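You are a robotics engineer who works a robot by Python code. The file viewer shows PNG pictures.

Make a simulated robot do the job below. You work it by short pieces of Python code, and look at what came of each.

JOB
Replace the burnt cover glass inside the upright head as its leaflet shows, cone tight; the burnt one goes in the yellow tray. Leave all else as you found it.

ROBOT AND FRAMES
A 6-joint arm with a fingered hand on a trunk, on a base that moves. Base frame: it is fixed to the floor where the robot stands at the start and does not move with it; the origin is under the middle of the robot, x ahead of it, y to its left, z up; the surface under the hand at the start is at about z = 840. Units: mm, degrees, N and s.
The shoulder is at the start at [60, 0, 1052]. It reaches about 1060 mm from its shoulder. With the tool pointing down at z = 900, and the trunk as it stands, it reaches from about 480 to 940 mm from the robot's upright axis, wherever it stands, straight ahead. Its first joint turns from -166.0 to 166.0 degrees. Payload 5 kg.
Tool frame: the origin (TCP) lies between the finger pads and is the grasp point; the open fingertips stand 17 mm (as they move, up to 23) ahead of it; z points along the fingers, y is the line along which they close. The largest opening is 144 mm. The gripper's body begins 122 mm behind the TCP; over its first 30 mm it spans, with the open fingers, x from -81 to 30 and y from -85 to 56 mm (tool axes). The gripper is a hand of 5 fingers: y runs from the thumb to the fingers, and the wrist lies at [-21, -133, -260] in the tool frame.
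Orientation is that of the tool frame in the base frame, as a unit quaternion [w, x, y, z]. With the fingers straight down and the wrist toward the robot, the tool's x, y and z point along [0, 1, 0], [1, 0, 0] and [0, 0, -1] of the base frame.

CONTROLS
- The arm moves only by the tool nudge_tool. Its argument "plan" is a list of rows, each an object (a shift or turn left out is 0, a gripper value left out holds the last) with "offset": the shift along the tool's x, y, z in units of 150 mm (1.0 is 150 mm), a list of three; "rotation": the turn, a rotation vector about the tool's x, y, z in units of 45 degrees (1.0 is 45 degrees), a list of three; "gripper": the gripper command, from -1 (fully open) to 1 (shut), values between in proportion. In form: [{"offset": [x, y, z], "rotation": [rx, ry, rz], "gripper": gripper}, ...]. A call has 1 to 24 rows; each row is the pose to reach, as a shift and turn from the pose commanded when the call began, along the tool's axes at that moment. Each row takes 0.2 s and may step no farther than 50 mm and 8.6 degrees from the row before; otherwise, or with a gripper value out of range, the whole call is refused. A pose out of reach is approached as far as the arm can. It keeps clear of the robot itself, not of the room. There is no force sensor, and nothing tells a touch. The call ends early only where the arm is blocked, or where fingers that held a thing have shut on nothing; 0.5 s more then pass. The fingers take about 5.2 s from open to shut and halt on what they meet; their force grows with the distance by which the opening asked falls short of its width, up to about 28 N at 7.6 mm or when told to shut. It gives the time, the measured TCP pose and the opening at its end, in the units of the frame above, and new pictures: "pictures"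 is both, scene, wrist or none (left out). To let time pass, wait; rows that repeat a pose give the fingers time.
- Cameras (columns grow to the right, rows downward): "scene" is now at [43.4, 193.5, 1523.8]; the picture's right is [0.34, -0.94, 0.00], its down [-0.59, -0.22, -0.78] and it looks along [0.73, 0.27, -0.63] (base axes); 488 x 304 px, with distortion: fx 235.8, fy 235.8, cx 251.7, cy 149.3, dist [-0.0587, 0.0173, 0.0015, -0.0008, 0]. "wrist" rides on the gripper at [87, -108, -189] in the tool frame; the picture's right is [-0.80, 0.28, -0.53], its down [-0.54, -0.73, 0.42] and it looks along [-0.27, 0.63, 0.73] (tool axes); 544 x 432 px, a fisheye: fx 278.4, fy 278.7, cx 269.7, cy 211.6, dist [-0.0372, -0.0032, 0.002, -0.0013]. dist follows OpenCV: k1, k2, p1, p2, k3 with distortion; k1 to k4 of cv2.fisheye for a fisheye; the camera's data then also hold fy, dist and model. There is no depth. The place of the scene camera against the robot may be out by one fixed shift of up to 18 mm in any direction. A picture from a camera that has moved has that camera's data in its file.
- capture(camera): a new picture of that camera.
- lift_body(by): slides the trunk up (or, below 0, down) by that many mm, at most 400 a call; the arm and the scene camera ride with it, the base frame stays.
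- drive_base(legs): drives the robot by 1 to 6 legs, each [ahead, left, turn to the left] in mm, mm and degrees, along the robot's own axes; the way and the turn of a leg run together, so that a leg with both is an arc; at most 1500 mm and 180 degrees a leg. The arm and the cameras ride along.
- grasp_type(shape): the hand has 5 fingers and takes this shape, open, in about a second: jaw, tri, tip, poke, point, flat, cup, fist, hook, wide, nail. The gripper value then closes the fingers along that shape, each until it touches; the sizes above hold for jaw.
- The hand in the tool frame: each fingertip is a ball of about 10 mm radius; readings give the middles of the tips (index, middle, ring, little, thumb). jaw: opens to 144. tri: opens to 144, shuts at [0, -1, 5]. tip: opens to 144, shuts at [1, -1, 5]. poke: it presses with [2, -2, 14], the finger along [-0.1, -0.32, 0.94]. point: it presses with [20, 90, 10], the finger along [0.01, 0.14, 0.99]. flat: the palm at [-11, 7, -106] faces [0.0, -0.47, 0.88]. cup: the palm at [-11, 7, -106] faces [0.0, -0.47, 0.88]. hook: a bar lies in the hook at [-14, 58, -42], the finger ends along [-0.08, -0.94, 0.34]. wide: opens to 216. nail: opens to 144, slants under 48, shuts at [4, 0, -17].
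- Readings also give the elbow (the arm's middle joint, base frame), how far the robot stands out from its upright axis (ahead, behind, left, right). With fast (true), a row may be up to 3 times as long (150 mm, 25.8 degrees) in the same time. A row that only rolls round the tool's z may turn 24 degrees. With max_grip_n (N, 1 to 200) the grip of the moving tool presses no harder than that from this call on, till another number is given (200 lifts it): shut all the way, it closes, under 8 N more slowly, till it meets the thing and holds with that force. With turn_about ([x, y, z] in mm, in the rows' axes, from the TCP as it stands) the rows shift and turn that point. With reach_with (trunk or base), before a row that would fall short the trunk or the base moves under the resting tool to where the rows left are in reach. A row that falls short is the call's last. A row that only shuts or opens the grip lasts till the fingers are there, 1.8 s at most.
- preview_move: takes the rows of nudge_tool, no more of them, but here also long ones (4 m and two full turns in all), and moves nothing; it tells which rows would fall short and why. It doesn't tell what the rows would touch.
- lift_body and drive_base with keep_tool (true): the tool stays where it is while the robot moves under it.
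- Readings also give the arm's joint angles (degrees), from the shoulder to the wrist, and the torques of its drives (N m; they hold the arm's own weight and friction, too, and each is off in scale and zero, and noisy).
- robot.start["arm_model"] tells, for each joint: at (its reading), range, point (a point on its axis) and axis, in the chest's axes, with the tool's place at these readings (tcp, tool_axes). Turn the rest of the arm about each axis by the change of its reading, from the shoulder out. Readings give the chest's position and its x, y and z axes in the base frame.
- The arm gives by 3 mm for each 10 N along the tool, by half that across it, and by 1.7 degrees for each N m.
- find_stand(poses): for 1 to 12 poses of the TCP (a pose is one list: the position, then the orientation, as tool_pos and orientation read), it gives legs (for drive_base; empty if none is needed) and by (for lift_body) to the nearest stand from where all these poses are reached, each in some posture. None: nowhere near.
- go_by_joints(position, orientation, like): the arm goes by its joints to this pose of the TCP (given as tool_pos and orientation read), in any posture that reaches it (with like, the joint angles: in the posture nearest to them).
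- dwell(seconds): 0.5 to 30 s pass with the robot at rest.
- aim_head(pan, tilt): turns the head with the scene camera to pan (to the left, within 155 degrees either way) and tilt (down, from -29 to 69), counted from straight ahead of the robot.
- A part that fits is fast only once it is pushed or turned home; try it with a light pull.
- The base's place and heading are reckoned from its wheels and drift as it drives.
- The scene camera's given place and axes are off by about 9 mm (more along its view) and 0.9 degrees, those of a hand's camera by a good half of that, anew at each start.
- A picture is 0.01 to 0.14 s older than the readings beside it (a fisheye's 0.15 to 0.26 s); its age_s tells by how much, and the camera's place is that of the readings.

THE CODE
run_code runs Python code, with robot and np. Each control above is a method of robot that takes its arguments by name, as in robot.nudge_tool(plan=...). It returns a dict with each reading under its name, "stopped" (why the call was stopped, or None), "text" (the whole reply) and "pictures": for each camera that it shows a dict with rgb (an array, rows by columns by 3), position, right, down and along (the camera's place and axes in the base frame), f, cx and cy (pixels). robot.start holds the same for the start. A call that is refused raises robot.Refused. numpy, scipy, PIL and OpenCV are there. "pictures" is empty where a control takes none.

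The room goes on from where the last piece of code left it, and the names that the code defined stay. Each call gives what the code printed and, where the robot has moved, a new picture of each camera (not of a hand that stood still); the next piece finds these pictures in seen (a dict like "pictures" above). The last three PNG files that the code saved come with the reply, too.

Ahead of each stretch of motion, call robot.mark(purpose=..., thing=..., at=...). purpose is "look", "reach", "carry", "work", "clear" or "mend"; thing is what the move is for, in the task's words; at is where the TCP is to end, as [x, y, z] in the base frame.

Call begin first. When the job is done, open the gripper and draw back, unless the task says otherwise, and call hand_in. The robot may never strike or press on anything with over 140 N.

Request:
begin()

```text
The code runs in /workdir/runs/start0.
t: 0.0
tool_pos: [517.0, -91.1, 1143.4]
orientation: [0.0, 0.706, 0.708, 0.0]
width: 143.5
shape: jaw
fingertips: [[8.8, 80.3, 4.9], [-16.2, 81.7, 5.6], [-39.1, 83.3, 0.3], [-60.7, 80.2, -26.5], [0.0, -82.9, 2.7]]
joint angles: [19.5, -17.6, 0.0, 112.4, -0.9, 59.4, -41.3]
joint torques: [1.89, -13.4, -2.22, -20.42, 0.89, -1.66, 0.03]
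elbow: [-6.8, 25.1, 1403.0]
trunk travel left (down, up): [-461.0, 129.0]
robot x, y, heading: [-0.3, 2.6, -0.0]
stands out: [625.0, 319.0, 319.0, 319.0]
chest position: [0.7, 0.9, 1051.8]
chest axes: [[1.0, 0.0, -0.0003], [0.0, 1.0, -0.0002], [0.0003, 0.0002, 1.0]]
head pan, tilt: [20.0, 39.1]
at 0 s; pictures: scene, wrist
```

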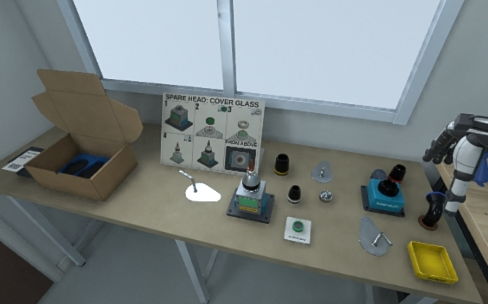

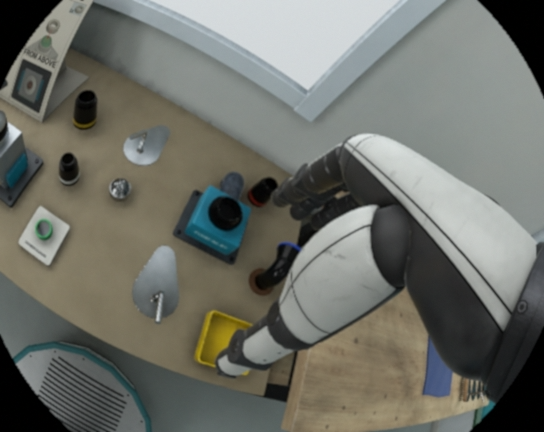

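```python
from PIL import Image
import cv2, json
print(robot.start.keys())
print(robot.start['arm_model'])
p=robot.start['pictures']
for k in p: print(k,{a:b for a,b in p[k].items() if a!='rgb'})
def crop(pic,x0,y0,x1,y1,s,name):
    im=pic['rgb'] if isinstance(pic,dict) else pic
    c=im[y0:y1,x0:x1]
    c=cv2.resize(c,None,fx=s,fy=s,interpolation=cv2.INTER_CUBIC)
    Image.fromarray(c).save(name)
crop(p['scene'],150,80,290,190,8,'a.png')
crop(p['scene'],200,140,470,300,5,'b.png')
```

```text
dict_keys(['stopped', 'text', 't', 'tool_pos', 'orientation', 'width', 'shape', 'fingertips', 'joint angles', 'joint torques', 'elbow', 'trunk travel left (down, up)', 'robot x, y, heading', 'stands out', 'chest position', 'chest axes', 'head pan, tilt', 'pictures', 'arm_model'])
{'at': [19.45, -17.57, 0.0, 112.37, -0.91, 59.35, -41.27], 'range': [[-164.0, 164.0], [-84.0, 118.0], [0.0, 0.0], [2.0, 147.0], [-164.0, 164.0], [-164.0, 164.0], [-172.0, 172.0]], 'point': [[59.7, -0.2, -171.4], [59.6, -0.2, 0.3], [29.4, 10.4, 101.4], [-6.0, 22.8, 349.3], [120.4, -21.8, 377.3], [382.6, -114.4, 354.0], [424.7, -114.4, 298.2]], 'axis': [[0.0003, 0.0002, -1.0], [0.333, 0.9429, 0.0003], [0.0, 0.0, 0.0], [0.333, 0.9429, 0.0003], [0.9396, -0.3318, -0.0835], [0.7572, 0.6508, -0.0552], [0.6022, 0.0002, -0.7984]], 'slides': [False, False, False, False, False, False, False], 'tcp': [516.0, -93.0, 93.9], 'tool_axes': [[0.0, 1.0, 0.0002], [1.0, 0.0, 0.0004], [0.0004, 0.0002, -1.0]]}
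scene {'position': array([  43.4,  193.5, 1523.8]), 'right': array([ 3.420e-01, -9.397e-01,  1.000e-04]), 'down': array([-0.5931, -0.2159, -0.7757]), 'along': array([ 0.7289,  0.2652, -0.6311]), 'f': 235.8, 'cx': 251.7, 'cy': 149.3, 'fy': 235.8, 'dist': array([-0.0587,  0.0173,  0.0015, -0.0008,  0.    ]), 'model': 'radial', 'age_s': 0.013}
wrist {'position': array([ 408.2,   -5.4, 1332.7]), 'right': array([ 0.2832, -0.7963,  0.5346]), 'down': array([-0.7254, -0.5425, -0.4238]), 'along': array([ 0.6274, -0.2677, -0.7312]), 'f': 278.4, 'cx': 269.7, 'cy': 211.6, 'fy': 278.7, 'dist': array([-0.0372, -0.0032,  0.002 , -0.0013]), 'model': 'fisheye', 'age_s': 0.218}
at 0 s; pictures: a.png, b.png
```

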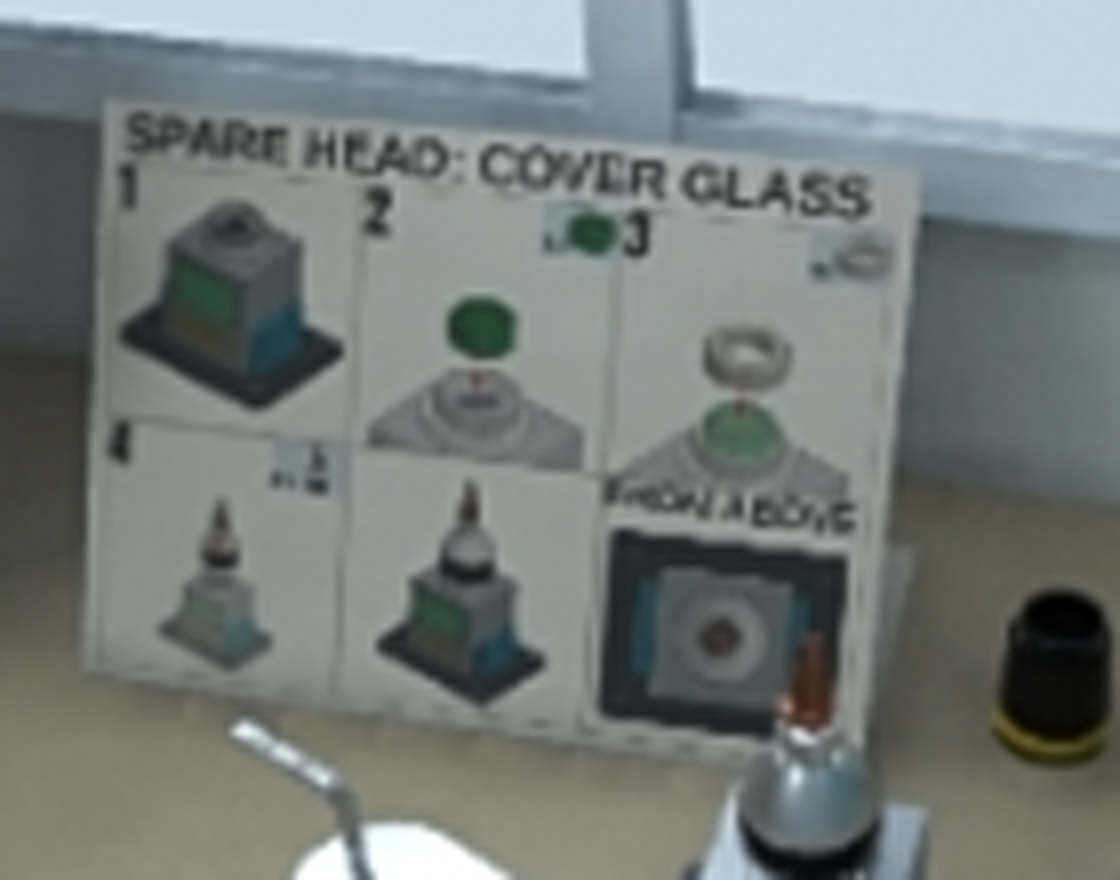

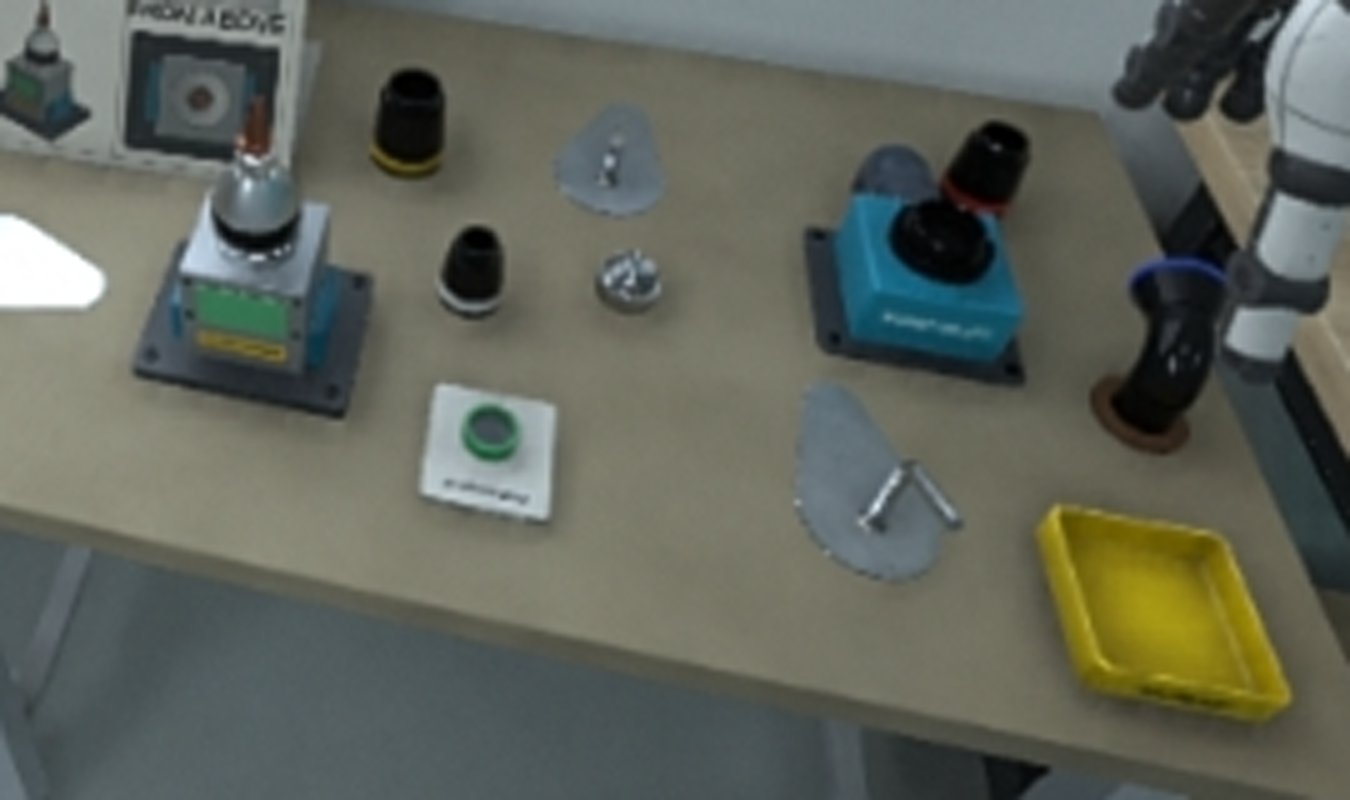

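```python
from scipy.spatial.transform import Rotation as Rot
np.set_printoptions(precision=2,suppress=True,linewidth=160)
def K(p): return np.array([[p['f'],0,p['cx']],[0,p.get('fy',p['f']),p['cy']],[0,0,1.]])
def Rc(p): 
    M=np.array([p['right'],p['down'],p['along']],float).T
    u,s,vt=np.linalg.svd(M); return u@vt
def ray(p,u,v):
    pt=np.array([[[u,v]]],float)
    if p['model']=='fisheye': n=cv2.fisheye.undistortPoints(pt,K(p),np.array(p['dist'][:4],float))
    else: n=cv2.undistortPoints(pt,K(p),np.array(p['dist'],float))
    d=Rc(p)@np.array([n[0,0,0],n[0,0,1],1]); return d/np.linalg.norm(d)
def onz(p,u,v,z):
    d=ray(p,u,v); o=np.array(p['position'],float); return o+d*(z-o[2])/d[2]
def proj(p,P):
    P=np.atleast_2d(np.array(P,float)); c=(P-np.array(p['position']))@Rc(p)
    if p['model']=='fisheye':
        r=np.hypot(c[:,0],c[:,1]); th=np.arctan2(r,c[:,2]); k=p['dist']
        td=th*(1+k[0]*th**2+k[1]*th**4+k[2]*th**6+k[3]*th**8)
        return np.c_[p['cx']+p['f']*td*c[:,0]/r, p['cy']+p['fy']*td*c[:,1]/r]
    return cv2.projectPoints(c.reshape(-1,1,3),np.zeros(3),np.zeros(3),K(p),np.array(p['dist'],float))[0].reshape(-1,2)
def tri(obs):
    A=np.zeros((3,3));b=np.zeros(3)
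    for p,u,v in obs:
        d=ray(p,u,v);M=np.eye(3)-np.outer(d,d);A+=M;b+=M@np.array(p['position'])
    X=np.linalg.solve(A,b)
    return X,[proj(p,X)[0]-[u,v] for p,u,v in obs]
def avgcap(cam,n=8):
    ps=[robot.capture(camera=cam)['pictures'][cam] for i in range(n)]
    q=dict(ps[-1]); q['rgb']=np.clip(np.mean([x['rgb'].astype(float) for x in ps],0)+.5,0,255).astype(np.uint8); return q
S0=avgcap('scene'); W0=avgcap('wrist')
print('glass',tri([(S0,298,226),(W0,44,229)]))
print('bolt',tri([(S0,325.5,196),(W0,120,188)]))
for n,(u,v,z) in dict(glass=(298,226,855),b1=(227,215,845),b2=(268.5,222.5,845),b3=(274.3,194.5,845),tray=(432,262,850),edge1=(200,240,840),edge2=(440,287,840),leaf1=(161,164,840),leaf2=(258,175,840)).items():
    print(n,onz(S0,u,v,z))
crop(S0,155,85,275,180,9,'a.png')
crop(S0,215,150,325,250,9,'b.png')
crop(W0,0,0,200,280,4,'c.png')
```

```text
glass (array([500.25, 198.08, 849.16]), [array([0.43, 0.74]), array([-0.31, -1.47])])
bolt (array([665.88, 126.84, 839.57]), [array([0.42, 0.78]), array([-0.19, -1.59])])
glass [498.53 199.9  855.  ]
b1 [465.33 436.52 845.  ]
b2 [485.43 294.99 845.  ]
b3 [607.16 309.62 845.  ]
tray [ 512.67 -197.59  850.  ]
edge1 [353.81 479.08 840.  ]
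edge2 [ 448.75 -209.91  840.  ]
leaf1 [606.01 813.08 840.  ]
leaf2 [686.8 400.4 840. ]
at 0 s; pictures: a.png, b.png, c.png
```

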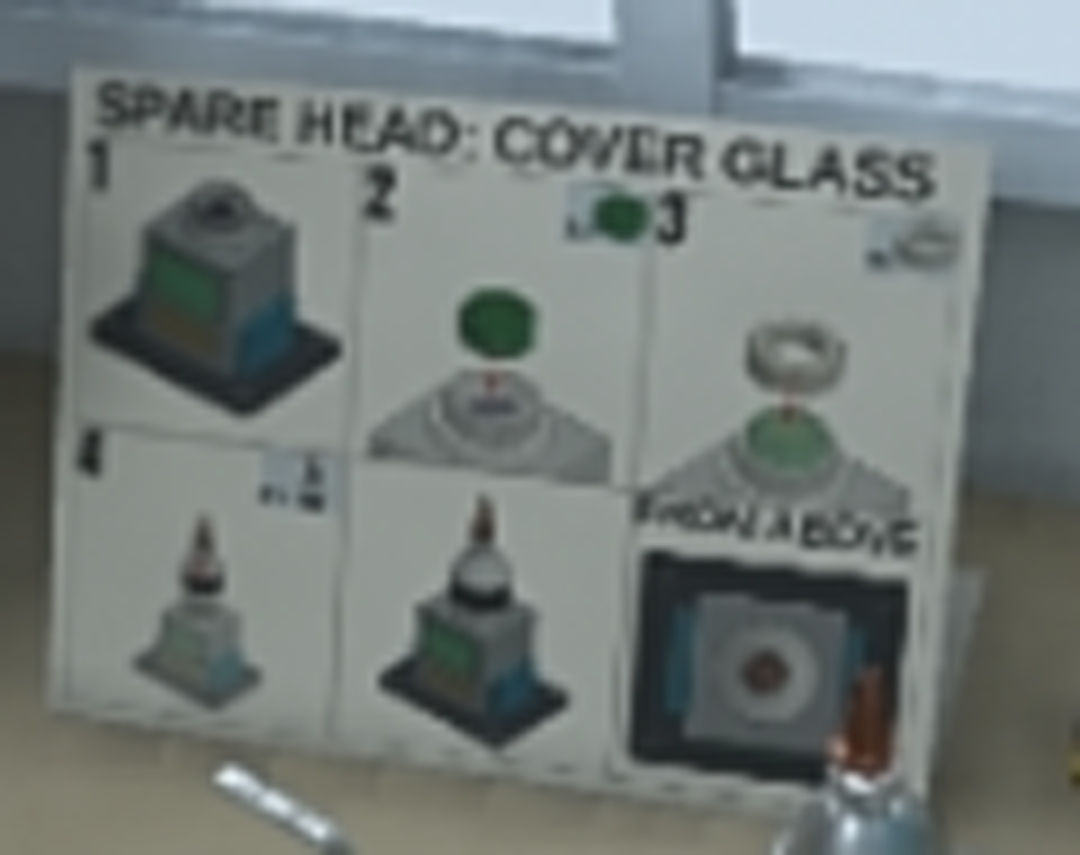

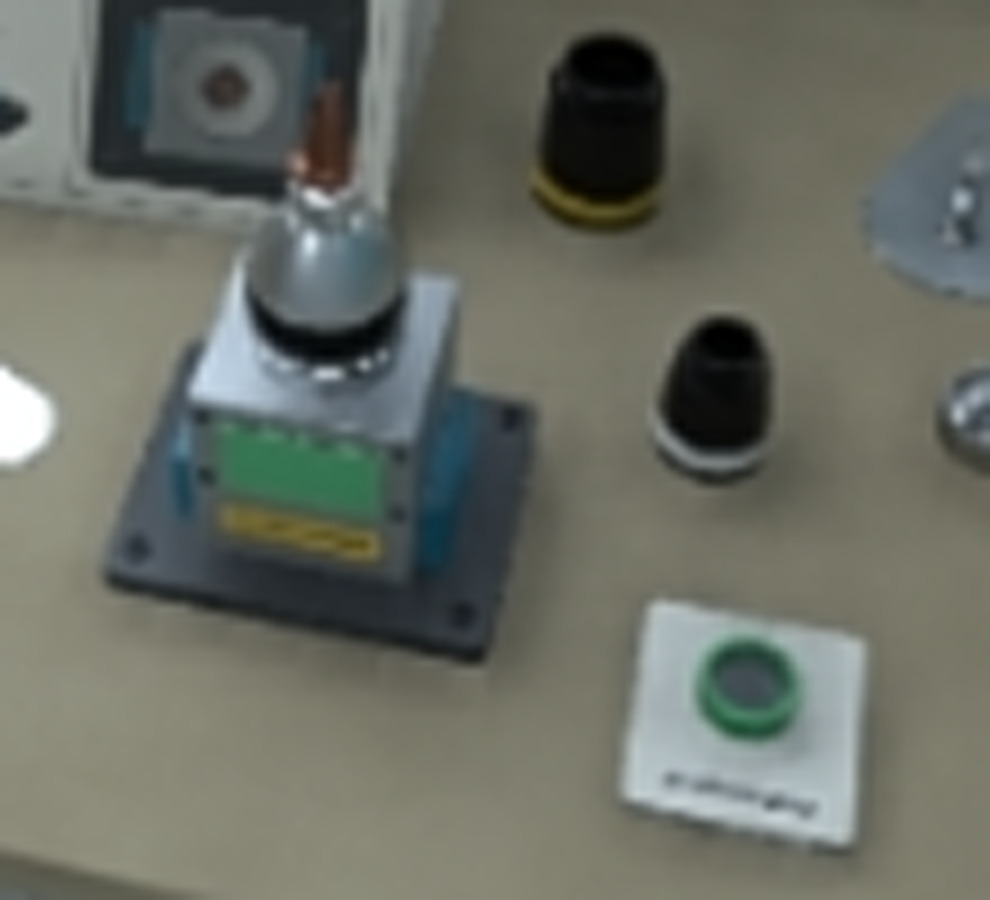

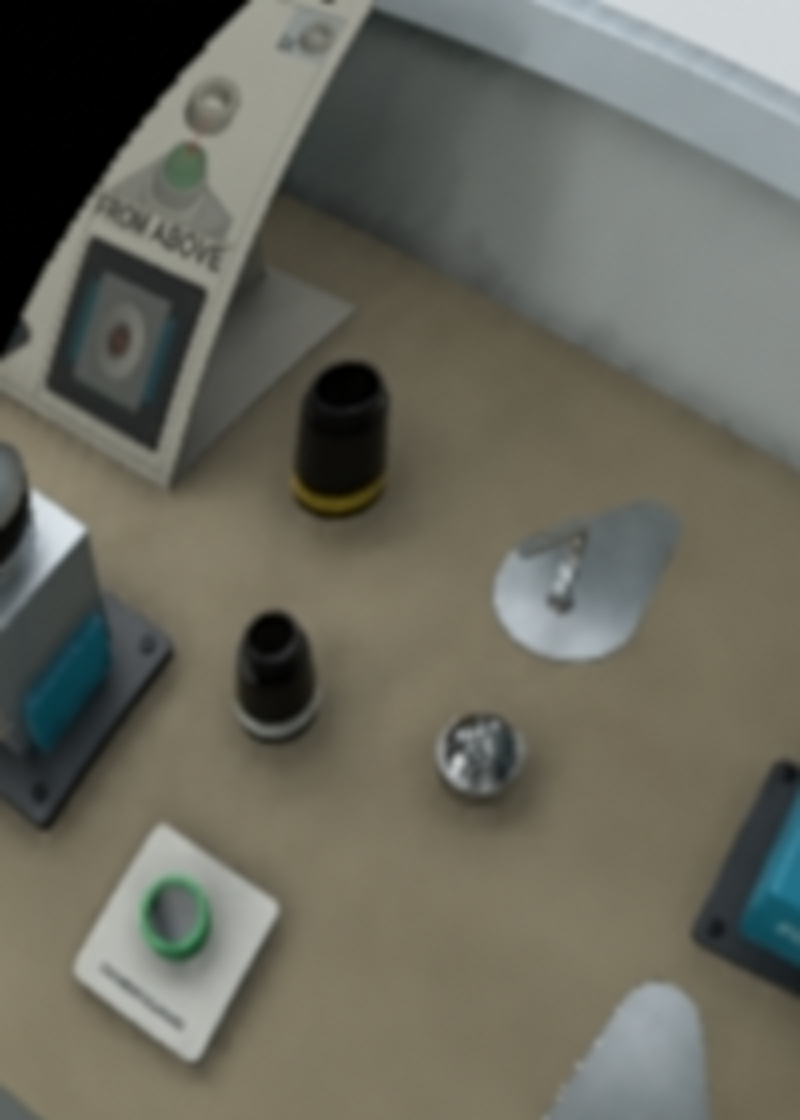

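```python
def cp(x0,y0,s): return lambda u,v:(x0+(u+.5)/s-.5,y0+(v+.5)/s-.5)
c=cp(215,150,9)
for z in (845,850):
    B=[onz(S0,*c(*q),z) for q in [(102,572),(487,648),(538,402)]]
    print(z,B,(B[0]+B[2])/2)
for z in (930,940,950,960):
    B=[onz(S0,*c(*q),z) for q in [(188,398),(418,440),(460,280)]]
    print(z,(B[0]+B[2])/2,np.linalg.norm(B[0]-B[1]),np.linalg.norm(B[2]-B[1]))
def onaxis(p,u,v,xy):
    d=ray(p,u,v);o=np.array(p['position']);t=np.dot(np.array(xy)-o[:2],d[:2])/np.dot(d[:2],d[:2]);return o+t*d
for n,q in dict(tip=(330,85),cb=(325,180),l=(245,280),r=(407,285)).items(): print(n,onaxis(S0,*c(*q),(534,371)))
for q in [(697,683),(803,690),(750,636),(750,742)]: print(onz(S0,*c(*q),855))
AM=robot.start['arm_model']
def fk(q,full=False):
    R=np.eye(3);t=np.zeros(3);pts=[]
    for i in range(7):
        a=np.array(AM['axis'][i]);p=np.array(AM['point'][i]);pts.append(R@p+t)
        if np.linalg.norm(a)<.5: continue
        Ri=Rot.from_rotvec(a/np.linalg.norm(a)*np.radians(q[i]-AM['at'][i])).as_matrix()
        t=t+R@(p-Ri@p);R=R@Ri
    P=R@np.array(AM['tcp'])+t;M=R@np.array(AM['tool_axes']).T
    return (P,M,pts) if full else (P,M)
from scipy.optimize import least_squares
def ik(P,M,q0,chest=np.array([0.7,0.9,1051.8])):
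    idx=[0,1,3,4,5,6]
    def f(x):
        q=np.zeros(7);q[idx]=x;p,m=fk(q)
        return np.r_[p+chest-P,300*Rot.from_matrix(m@M.T).as_rotvec()]
    r=least_squares(f,np.array(q0)[idx]);q=np.zeros(7);q[idx]=r.x
    return q,np.linalg.norm(r.fun)
R0=np.array([[0,1,0],[1,0,0],[0,0,-1.]]).T
def Ry(yaw): return Rot.from_euler('z',yaw,degrees=True).as_matrix()@R0   # yaw: heading of tool y
for sgn in (1,-1):
    q=np.array(AM['at'])
    q,e=ik(np.array([535,372,985.]),Ry(30),q)
    for k in range(0,21):
        yaw=30+sgn*10*k
        q,e=ik(np.array([535,372,985.]),Ry(yaw),q)
        if k%2==0: print(yaw,q,round(e,1),fk(q,True)[2][5]+[0,0,1052])
```

```text
845 [array([471.04, 443.31, 845.  ]), array([489.09, 295.52, 845.  ]), array([608.48, 309.86, 845.  ])] [539.76 376.59 845.  ]
850 [array([467.89, 441.47, 850.  ]), array([485.81, 294.77, 850.  ]), array([604.32, 309.01, 850.  ])] [536.1  375.24 850.  ]
930 [540.89 377.02 930.  ] 84.5191642403028 79.2893121198691
940 [532.51 373.93 940.  ] 83.09580344137548 77.95402562408157
950 [524.14 370.84 950.  ] 81.67244264244817 76.61873912829381
960 [515.76 367.75 960.  ] 80.24908184352086 75.28345263250617
tip [ 533.19  373.2  1062.4 ]
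cb [ 532.57  374.84 1019.23]
l [521.01 400.92 971.98]
r [541.36 347.14 968.61]
[494.04 218.66 855.  ]
[503.98 182.09 855.  ]
[519.92 204.66 855.  ]
[476.99 195.82 855.  ]
30 [-37.73   7.5    0.   109.68 -18.27  30.65   7.77] 0.0 [ 429.54  285.95 1245.35]
50 [-32.23   9.23   0.   107.55  13.27  34.07 -42.45] 0.0 [ 464.97  255.27 1245.36]
70 [-28.    13.68   0.   101.84  24.64  48.45 -78.08] 0.0 [ 508.77  238.55 1245.36]
90 [ -25.64   20.02    0.     93.22   22.66   66.07 -102.48] 0.0 [ 555.65  237.82 1245.37]
110 [ -25.13   27.46    0.     82.45   14.85   84.49 -122.78] 0.0 [ 599.95  253.16 1245.37]
130 [ -26.14   35.4     0.     70.21    3.5   103.45 -142.67] 0.0 [ 636.33  282.73 1245.37]
150 [ -28.28   43.49    0.     57.09  -11.75  123.61 -165.03] 0.0 [ 660.4   322.96 1245.37]
170 [ -31.2    51.36    0.     43.73  -34.19  147.26 -194.37] 0.0 [ 669.26  369.   1245.37]
190 [ -34.6    54.99    0.     37.38  -73.07  180.   -241.08] 6.5 [ 655.27  410.65 1245.43]
210 [ -38.26   52.67    0.     41.44  -84.27  180.   -260.38] 17.0 [ 622.52  443.72 1245.5 ]
230 [ -41.9    51.9     0.     42.81  -95.86  180.   -279.6 ] 12.9 [ 591.46  476.89 1245.24]
30 [-37.73   7.5    0.   109.68 -18.27  30.65   7.77] 0.0 [ 429.54  285.95 1245.35]
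10 [-43.31   8.9    0.   107.96 -45.04  41.77  45.74] 0.0 [ 406.74  326.91 1245.35]
-10 [-47.71  13.1    0.   102.61 -57.05  59.04  64.98] 0.0 [ 399.32  373.2  1245.36]
-30 [-50.28  19.28   0.    94.26 -62.5   77.53  75.47] 0.0 [ 408.18  419.23 1245.36]
-50 [-50.97  26.63   0.    83.69 -65.96  96.17  81.76] 0.0 [ 432.24  459.47 1245.36]
-70 [-50.11  34.54   0.    71.57 -69.68 115.16  85.36] 0.0 [ 468.62  489.04 1245.36]
-90 [-48.07  42.63   0.    58.51 -75.58 135.57  86.07] 0.0 [ 512.92  504.39 1245.36]
-110 [-45.21  50.54   0.    45.14 -89.44 162.48  79.01] 0.0 [ 559.8   503.67 1245.36]
-130 [-41.9   51.9    0.    42.81 -95.86 180.    80.4 ] 12.9 [ 591.46  476.89 1245.24]
-150 [-38.26  52.67   0.    41.44 -84.26 180.    99.62] 17.0 [ 622.52  443.72 1245.5 ]
-170 [-34.6   54.99   0.    37.38 -73.07 180.   118.92] 6.5 [ 655.27  410.65 1245.43]
at 0 s; pictures: none, as the robot has not moved
```

```python
rng=np.array(AM['range'])
def yawrange(P,dz,q0=None,y0=30):
    out=[]
    for sgn in (-1,1):
        q=np.array(AM['at']) if q0 is None else np.array(q0,float)
        ch=np.array([0.7,0.9,1051.8+dz])
        q,e=ik(P,Ry(y0),q,ch); last=None
        for k in range(0,80):
            yaw=y0+sgn*5*k
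            q2,e=ik(P,Ry(yaw),q,ch)
            if e>.5 or (q2<rng[:,0]-.01).any() or (q2>rng[:,1]+.01).any() or np.abs(q2-q).max()>30: break
            q=q2;last=(yaw,q.round(0))
        out.append(last)
    return out
for dz in (-200,-100,0,60,125):
    print(dz,yawrange(np.array([536,375,965.]),dz))
for u,v in [(163.5,92.5),(265,101)]:
    for z in (1080,1110,1140): print(onz(S0,u,v,z))
print(robot.preview_move(plan=[dict(offset=[466/150,19/150,30/150],rotation=[0,0,2]),dict(offset=[466/150,19/150,178/150],rotation=[0,0,2])]+[dict(offset=[466/150,19/150,178/150],rotation=[0,0,a/45]) for a in (60,30,0,-30,-60,-90,-120,-140,-150)])['text'])
```

```text
-200 [(-70, array([ -50.,   37.,    0.,   42., -105.,  158.,   39.])), (140, array([ -27.,   47.,    0.,   25.,  -34.,  162., -170.]))]
-100 [(-90, array([-48.,  43.,   0.,  46., -98., 160.,  61.])), (150, array([ -28.,   44.,    0.,   45.,  -22.,  141., -170.]))]
0 [(-110, array([-45.,  51.,   0.,  46., -83., 156.,  86.])), (155, array([ -29.,   46.,    0.,   55.,  -15.,  126., -170.]))]
60 [(-140, array([-40.,  61.,   0.,  39., -73., 163., 107.])), (155, array([ -29.,   49.,    0.,   60.,  -10.,  117., -168.]))]
125 [(-50, array([-51.,  37.,   0.,  90., 163., -80., -36.])), (30, array([ -38.,   20.,    0.,  116.,  147.,  -10., -137.]))]
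[ 790.79  869.56 1080.  ]
[ 740.26  823.86 1110.  ]
[ 689.74  778.16 1140.  ]
[ 862.21  434.74 1080.  ]
[ 806.86  418.44 1110.  ]
[ 751.51  402.13 1140.  ]
would fall short: row 1 (row 1: joint 5 at its end (1 is at the shoulder); short by 21.0 mm and 4.0 degrees; another posture of the arm reaches the last pose; with reach_with the robot looks for a place from which the rows are in reach)
fingertips at the last pose, as now bent (base frame): [[461.0, 406.0, 962.0], [472.0, 428.0, 961.0], [483.0, 448.0, 967.0], [497.0, 466.0, 993.0], [607.0, 332.0, 964.0]]
at 0 s; pictures: scene, wrist
```

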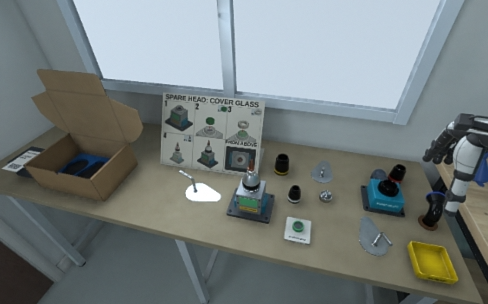

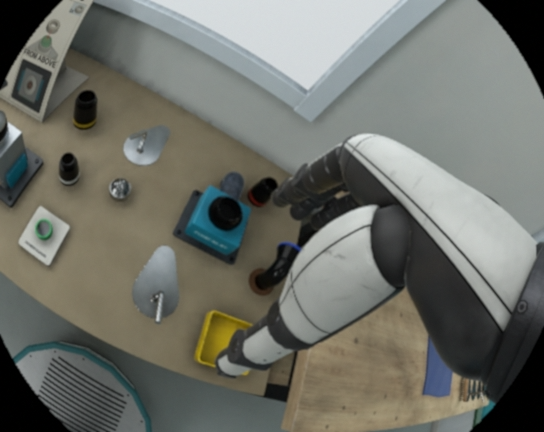

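```python
def Rq(q): return Rot.from_quat([q[1],q[2],q[3],q[0]]).as_matrix()
class St: pass
st=St(); st.P=np.array(robot.start['tool_pos'],float); st.R=R0.copy(); st.g=-1.; st.last=robot.start; LOG=[]; PICS={}
def yawof(R): return np.degrees(np.arctan2(R[1,1],R[0,1]))
def report(r):
    st.last=r; LOG.append((st.P.copy(),st.R.copy(),{k:v for k,v in r.items() if k not in('pictures','text')}))
    Rm=Rq(r['orientation'])
    print('t',r['t'],'stopped',r['stopped'],'pos',r['tool_pos'],'yaw %.1f'%yawof(Rm),'err',np.array(r['tool_pos'])-st.P,'rot err',np.degrees(Rot.from_matrix(Rm@st.R.T).as_rotvec()),'w',r['width'])
    print('  q',r['joint angles'],'tau',r['joint torques'],'chest',r['chest position']); print('  tips',r['fingertips'])
def path(wps,vmax=40,wmax=7.5,ease=True,P0=None,R_0=None,blend=0):
    Ps=[st.P if P0 is None else P0]+[np.array(w[0],float) for w in wps]; Rs=[st.R if R_0 is None else R_0]+[Ry(w[1]) if np.isscalar(w[1]) else w[1] for w in wps]
    dP=[];dR=[]
    for i in range(len(wps)):
        rv=Rot.from_matrix(Rs[i+1]@Rs[i].T).as_rotvec()
        L=max(np.linalg.norm(Ps[i+1]-Ps[i])/vmax,np.degrees(np.linalg.norm(rv))/wmax,.02)
        for s in np.linspace(0,1,max(int(L*50),1),endpoint=False):
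            dP.append(Ps[i]+s*(Ps[i+1]-Ps[i]));dR.append(Rot.from_rotvec(rv*s).as_matrix()@Rs[i])
    dP.append(Ps[-1]);dR.append(Rs[-1]);dP=np.array(dP);N=len(dP)-1
    if blend:
        b=int(blend*50);dP=np.array([dP[i-min(b,i,N-i):i+min(b,i,N-i)+1].mean(0) for i in range(N+1)])
    L=N/50; n=int(np.ceil(L+(1 if ease and L>1.5 else 0)))
    w=np.ones(n)
    if ease and L>1.5: w[0]=w[-1]=.5
    s=np.cumsum(w)/w.sum()
    return [(dP[int(round(x*N))],dR[int(round(x*N))]) for x in s]
def rows_of(poses,gs=None):
    rows=[]
    for i,(P,R) in enumerate(poses):
        d=dict(offset=(st.R.T@(P-st.P)/150).tolist(),rotation=(np.degrees(Rot.from_matrix(st.R.T@R).as_rotvec())/45).tolist())
        if gs is not None and gs[i] is not None: d['gripper']=float(gs[i])
        rows.append(d)
    return rows
def check(poses,pr=True):
    q=np.array(st.last['joint angles']);ch=np.array(st.last['chest position']);mx=0;bad=False
    for P,R in poses:
        q2,e=ik(P,R,q,ch);mx=max(mx,np.abs(q2-q).max());q=q2
        if e>.5 or (q<rng[:,0]-.01).any() or (q>rng[:,1]+.01).any(): bad=True;print('bad',P,yawof(R),q,e)
    if pr: print('rows',len(poses),'max joint step %.1f'%mx,'end',q)
    return not bad
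def run(poses,g=None,**kw):
    gs=g if isinstance(g,(list,np.ndarray)) else [g]*len(poses)
    i=0
    while i<len(poses):
        j=i+1
        while j<len(poses) and j-i<24 and np.degrees(Rot.from_matrix(st.R.T@poses[j][1]).magnitude())<165: j+=1
        r=robot.nudge_tool(plan=rows_of(poses[i:j],gs[i:j]),**kw)
        st.P,st.R=poses[j-1][0].copy(),poses[j-1][1].copy()
        if gs[j-1] is not None: st.g=gs[j-1]
        report(r)
        if r['stopped']: print(r['text']); raise RuntimeError('stopped')
        i=j
    return r
def go(wps,g=None,vmax=40,wmax=7.5,blend=0,**kw):
    ps=path(wps,vmax,wmax,blend=blend)
    assert check(ps)
    return run(ps,g,**kw)
def snap(name,cam='wrist',n=5):
    robot.capture(camera=cam)
    p=avgcap(cam,n);p['tP']=np.array(st.last['tool_pos']);p['tR']=Rq(st.last['orientation']);p['cP']=st.P.copy();p['cR']=st.R.copy();p['tips']=st.last['fingertips'];PICS[name]=p;return p
def gw(w): return 1-2*w/144.
robot.mark(purpose='reach',thing='cone of the upright head',at=[536,375,965])
report(robot.grasp_type(shape='tri'))
go([([505,280,1100],-10)])
W1=snap('W1')
crop(W1,0,0,544,432,2.5,'a.png')
```

```text
t 0.9 stopped None pos [516.9, -91.2, 1143.6] yaw 0.0 err [-0.1 -0.1  0.2] rot err [0. 0. 0.] w 143.8
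  q [19.4, -17.6, 0.0, 112.4, -1.0, 59.3, -41.2] tau [1.27, -13.24, -2.04, -20.35, 0.84, -1.65, -0.04] chest [0.6, 0.9, 1051.8]
  tips [[12.9, 81.0, 4.8], [-13.7, 82.2, 5.9], [-37.3, -9.9, -76.2], [-52.1, -13.6, -81.4], [0.0, -82.9, 2.7]]
rows 11 max joint step 11.0 end [-42.26  -4.81   0.   106.92 -52.8   68.29  46.79]
t 4.1 stopped None pos [504.3, 277.9, 1100.4] yaw -10.0 err [-0.7 -2.1  0.4] rot err [-0.32  0.03  0.02] w 142.6
  q [-42.2, -5.0, 0.0, 106.9, -52.9, 68.6, 46.4] tau [2.1, -18.26, -2.16, -19.33, -1.69, -1.6, -0.01] chest [0.2, 1.4, 1051.3]
  tips [[13.2, 81.9, 4.4], [-13.7, 82.2, 5.9], [-35.1, -11.6, -78.0], [-51.6, -11.7, -87.3], [0.0, -82.9, 2.7]]
at 4 s; pictures: scene, wrist, a.png
```

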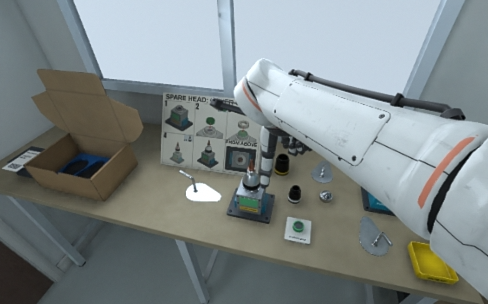

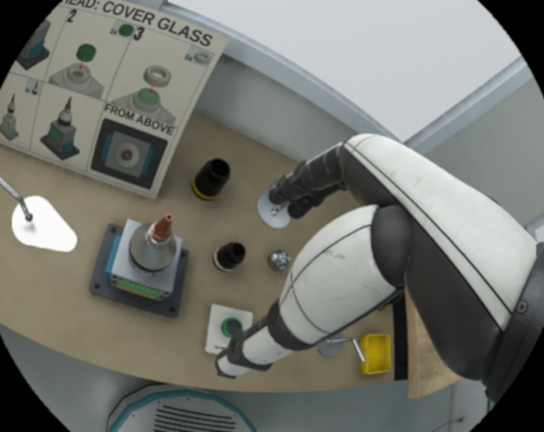

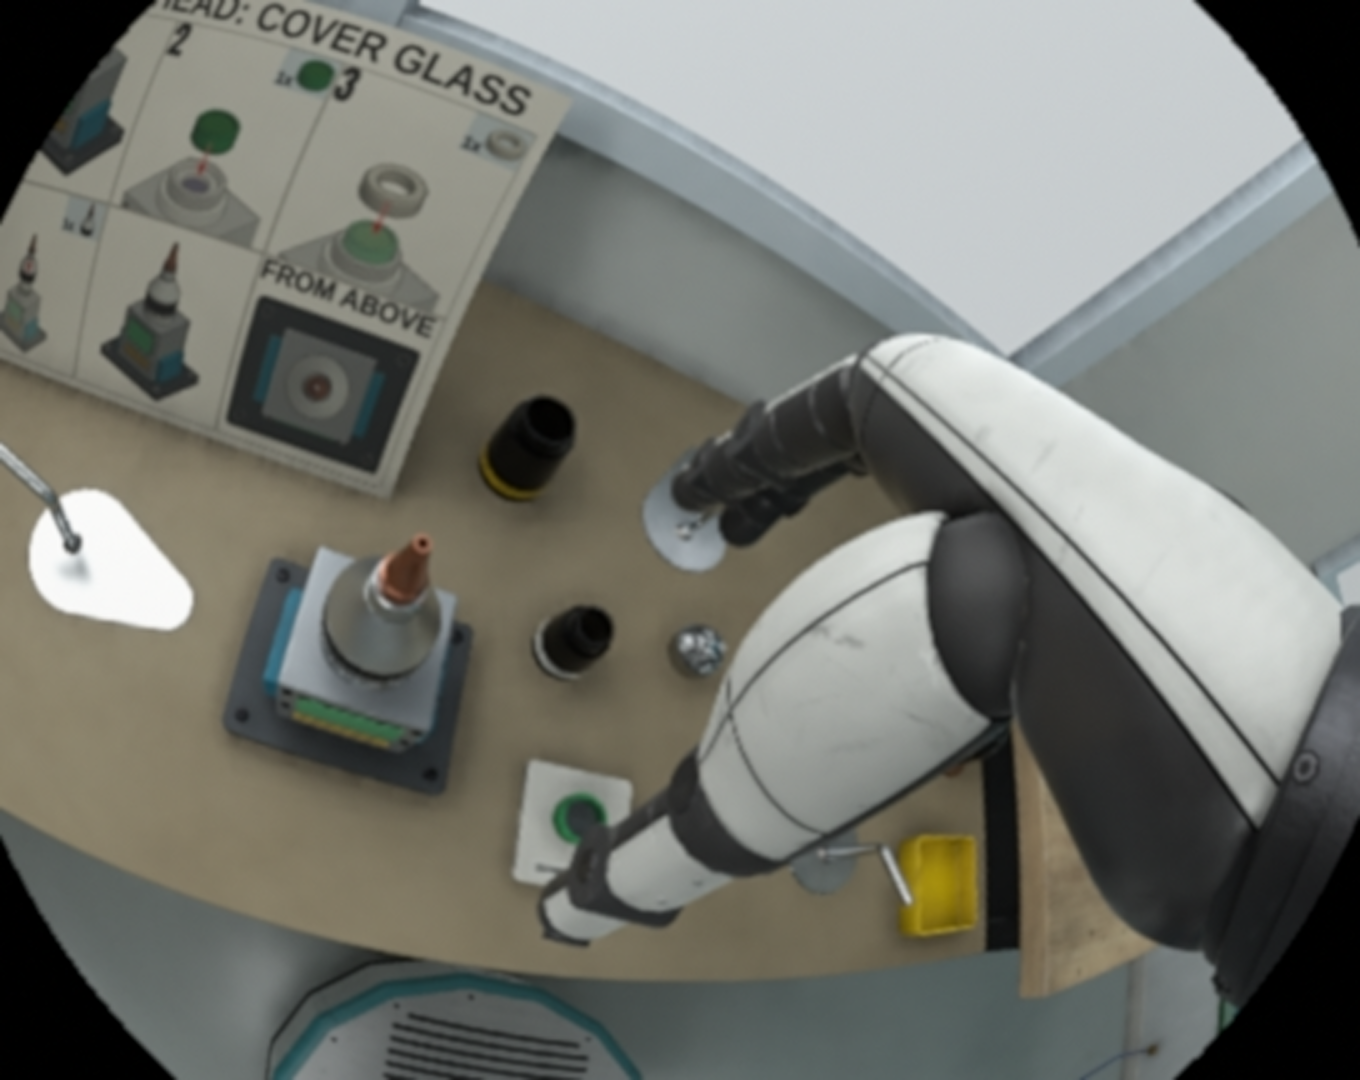

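```python
def view(p,C,half,name=None,N=900,up=(0,0,1)):
    # virtual pinhole view centred on C; half = half width in mm at C
    o=np.array(p['position']);C=np.array(C,float);a=C-o;D=np.linalg.norm(a);a/=D
    r=np.cross(a,up);r/=np.linalg.norm(r);d=np.cross(a,r)
    g=(np.arange(N)-(N-1)/2)*2*half/N
    X=C+g[None,:,None]*r+g[:,None,None]*d
    uv=proj(p,X.reshape(-1,3)).reshape(N,N,2).astype(np.float32)
    im=cv2.remap(p['rgb'],uv[...,0],uv[...,1],cv2.INTER_CUBIC)
    def to(Q):
        Q=np.atleast_2d(Q)-o;s=D/(Q@a);return np.c_[(Q@r)*s,(Q@d)*s]*N/(2*half)+(N-1)/2
    def fr(u,v): return proj(p,C+(u-(N-1)/2)*2*half/N*r+(v-(N-1)/2)*2*half/N*d)[0]
    if name: Image.fromarray(im).save(name)
    return im,to,fr
view(W1,[700,580,980],210,'a.png',1200)
crop(W1,80,200,200,330,9,'b.png')
c1=cp(0,0,2.5)
print(tri([(S0,*c(330,85)),(W1,*c1(423,543))]))
for a,b in [((136,546),(241,715)),((462,612),(430,774)),((510,415),(459,635))]:
    print(tri([(S0,*c(*a)),(W1,*c1(*b))]))
print(W1['position'],W1['tR'].T@(W1['position']-W1['tP']),W1['tR'].T@Rc(W1))
print(R0.T@(W0['position']-np.array(robot.start['tool_pos'])))
```

```text
(array([ 528.69,  369.7 , 1068.54]), [array([ 0.59, -0.34]), array([-2.06,  0.83])])
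(array([480.15, 428.36, 857.32]), [array([ 1.08, -0.11]), array([-2.23,  0.13])])
(array([490.92, 304.06, 862.63]), [array([ 0.71, -0.3 ]), array([-1.5 ,  0.49])])
(array([583.66, 312.54, 866.59]), [array([ 0.87, -0.51]), array([-1.97,  0.84])])
[ 413.5  383.9 1287.9] [  87.61 -107.7  -188.05] [[-0.8  -0.54 -0.27]
 [ 0.28 -0.72  0.63]
 [-0.53  0.42  0.73]]
[  85.7 -108.8 -189.3]
at 4 s; pictures: a.png, b.png
```

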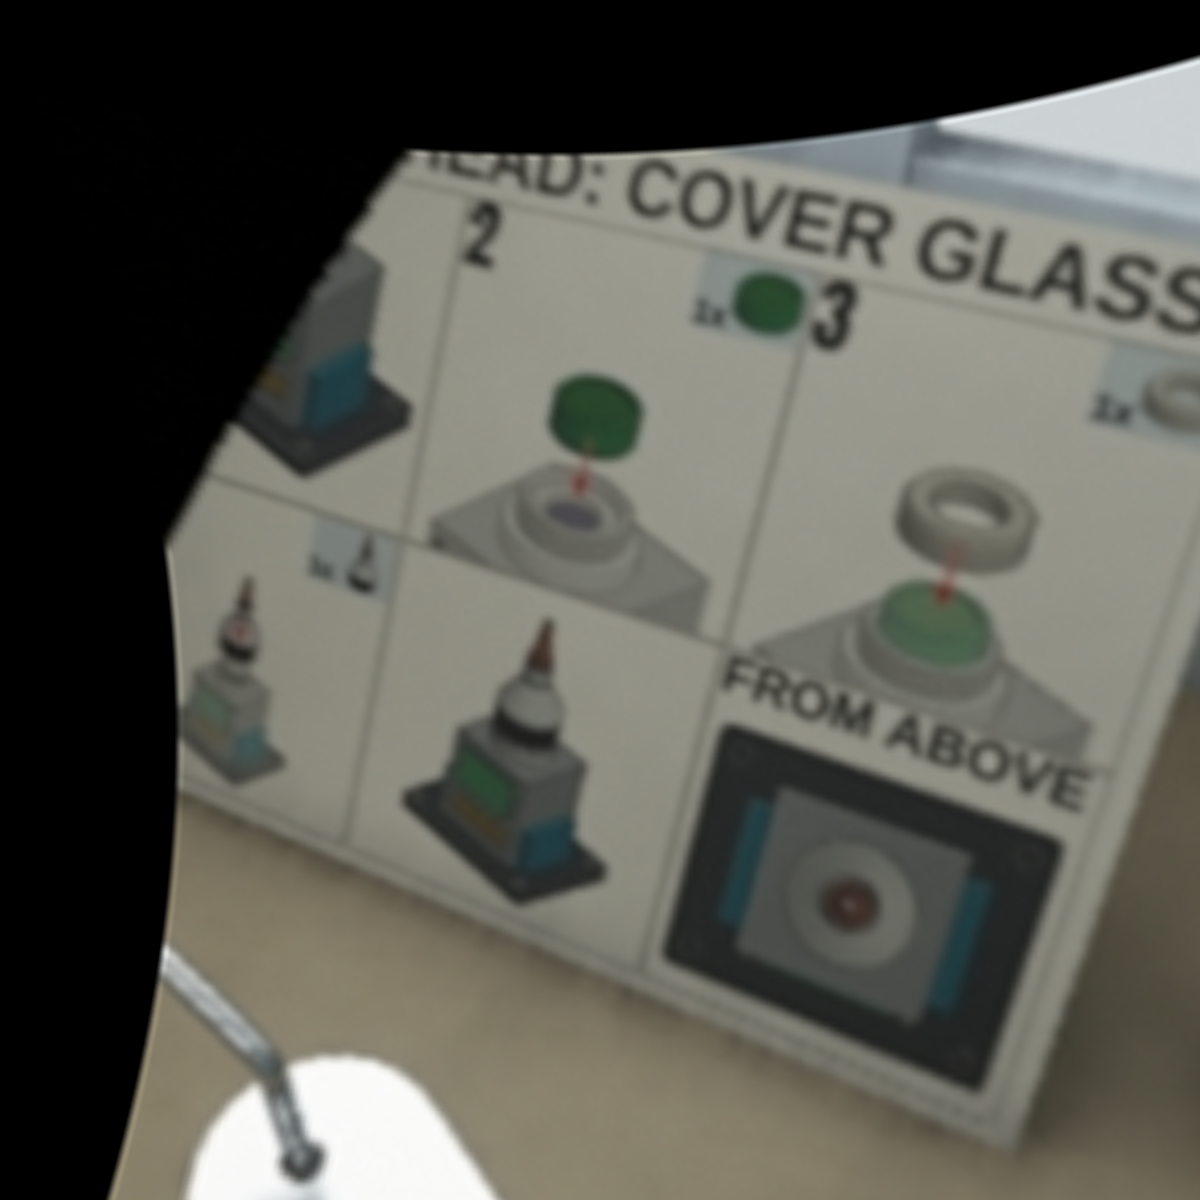

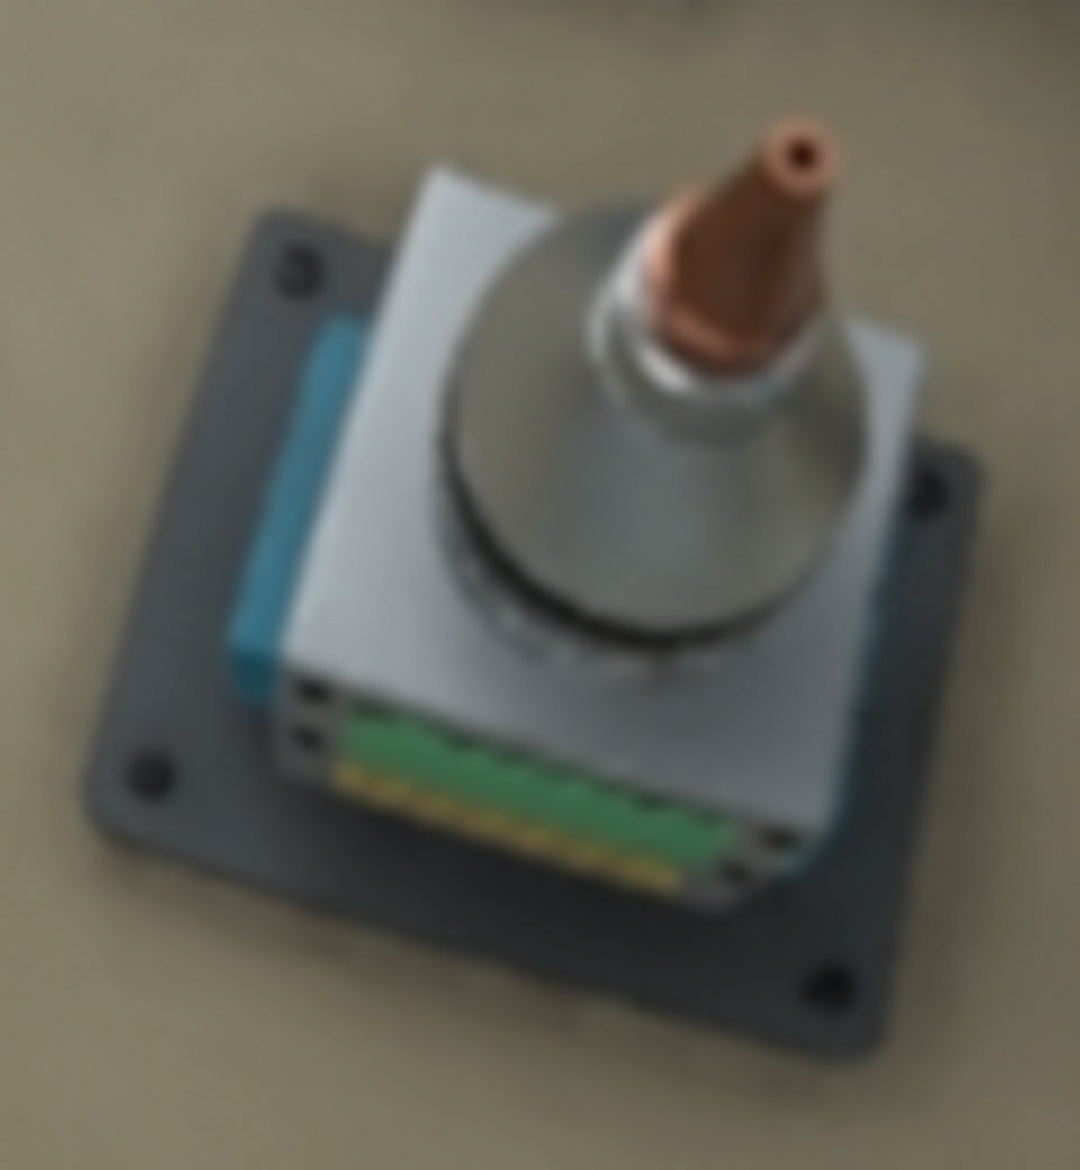

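```python
go([([533,370,1060],-55)])
W2=snap('W2')
crop(W2,0,0,544,432,2.5,'a.png')
crop(W2,170,210,310,380,7,'b.png')
```

```text
rows 7 max joint step 7.9 end [-50.85  25.93   0.    74.04 -71.65 111.42  72.34]
t 6.6 stopped None pos [532.7, 368.8, 1062.0] yaw -55.1 err [-0.3 -1.2  2. ] rot err [ 0.11  0.03 -0.09] w 142.6
  q [-50.8, 25.3, 0.0, 74.5, -71.5, 111.3, 72.4] tau [1.71, -28.99, -1.99, -17.39, -2.38, -0.63, -0.02] chest [0.9, 1.3, 1050.9]
  tips [[13.2, 81.9, 4.4], [-13.7, 82.2, 5.9], [-35.1, -11.6, -78.0], [-51.6, -11.7, -87.3], [0.0, -82.9, 2.7]]
at 7 s; pictures: scene, wrist, a.png, b.png
```

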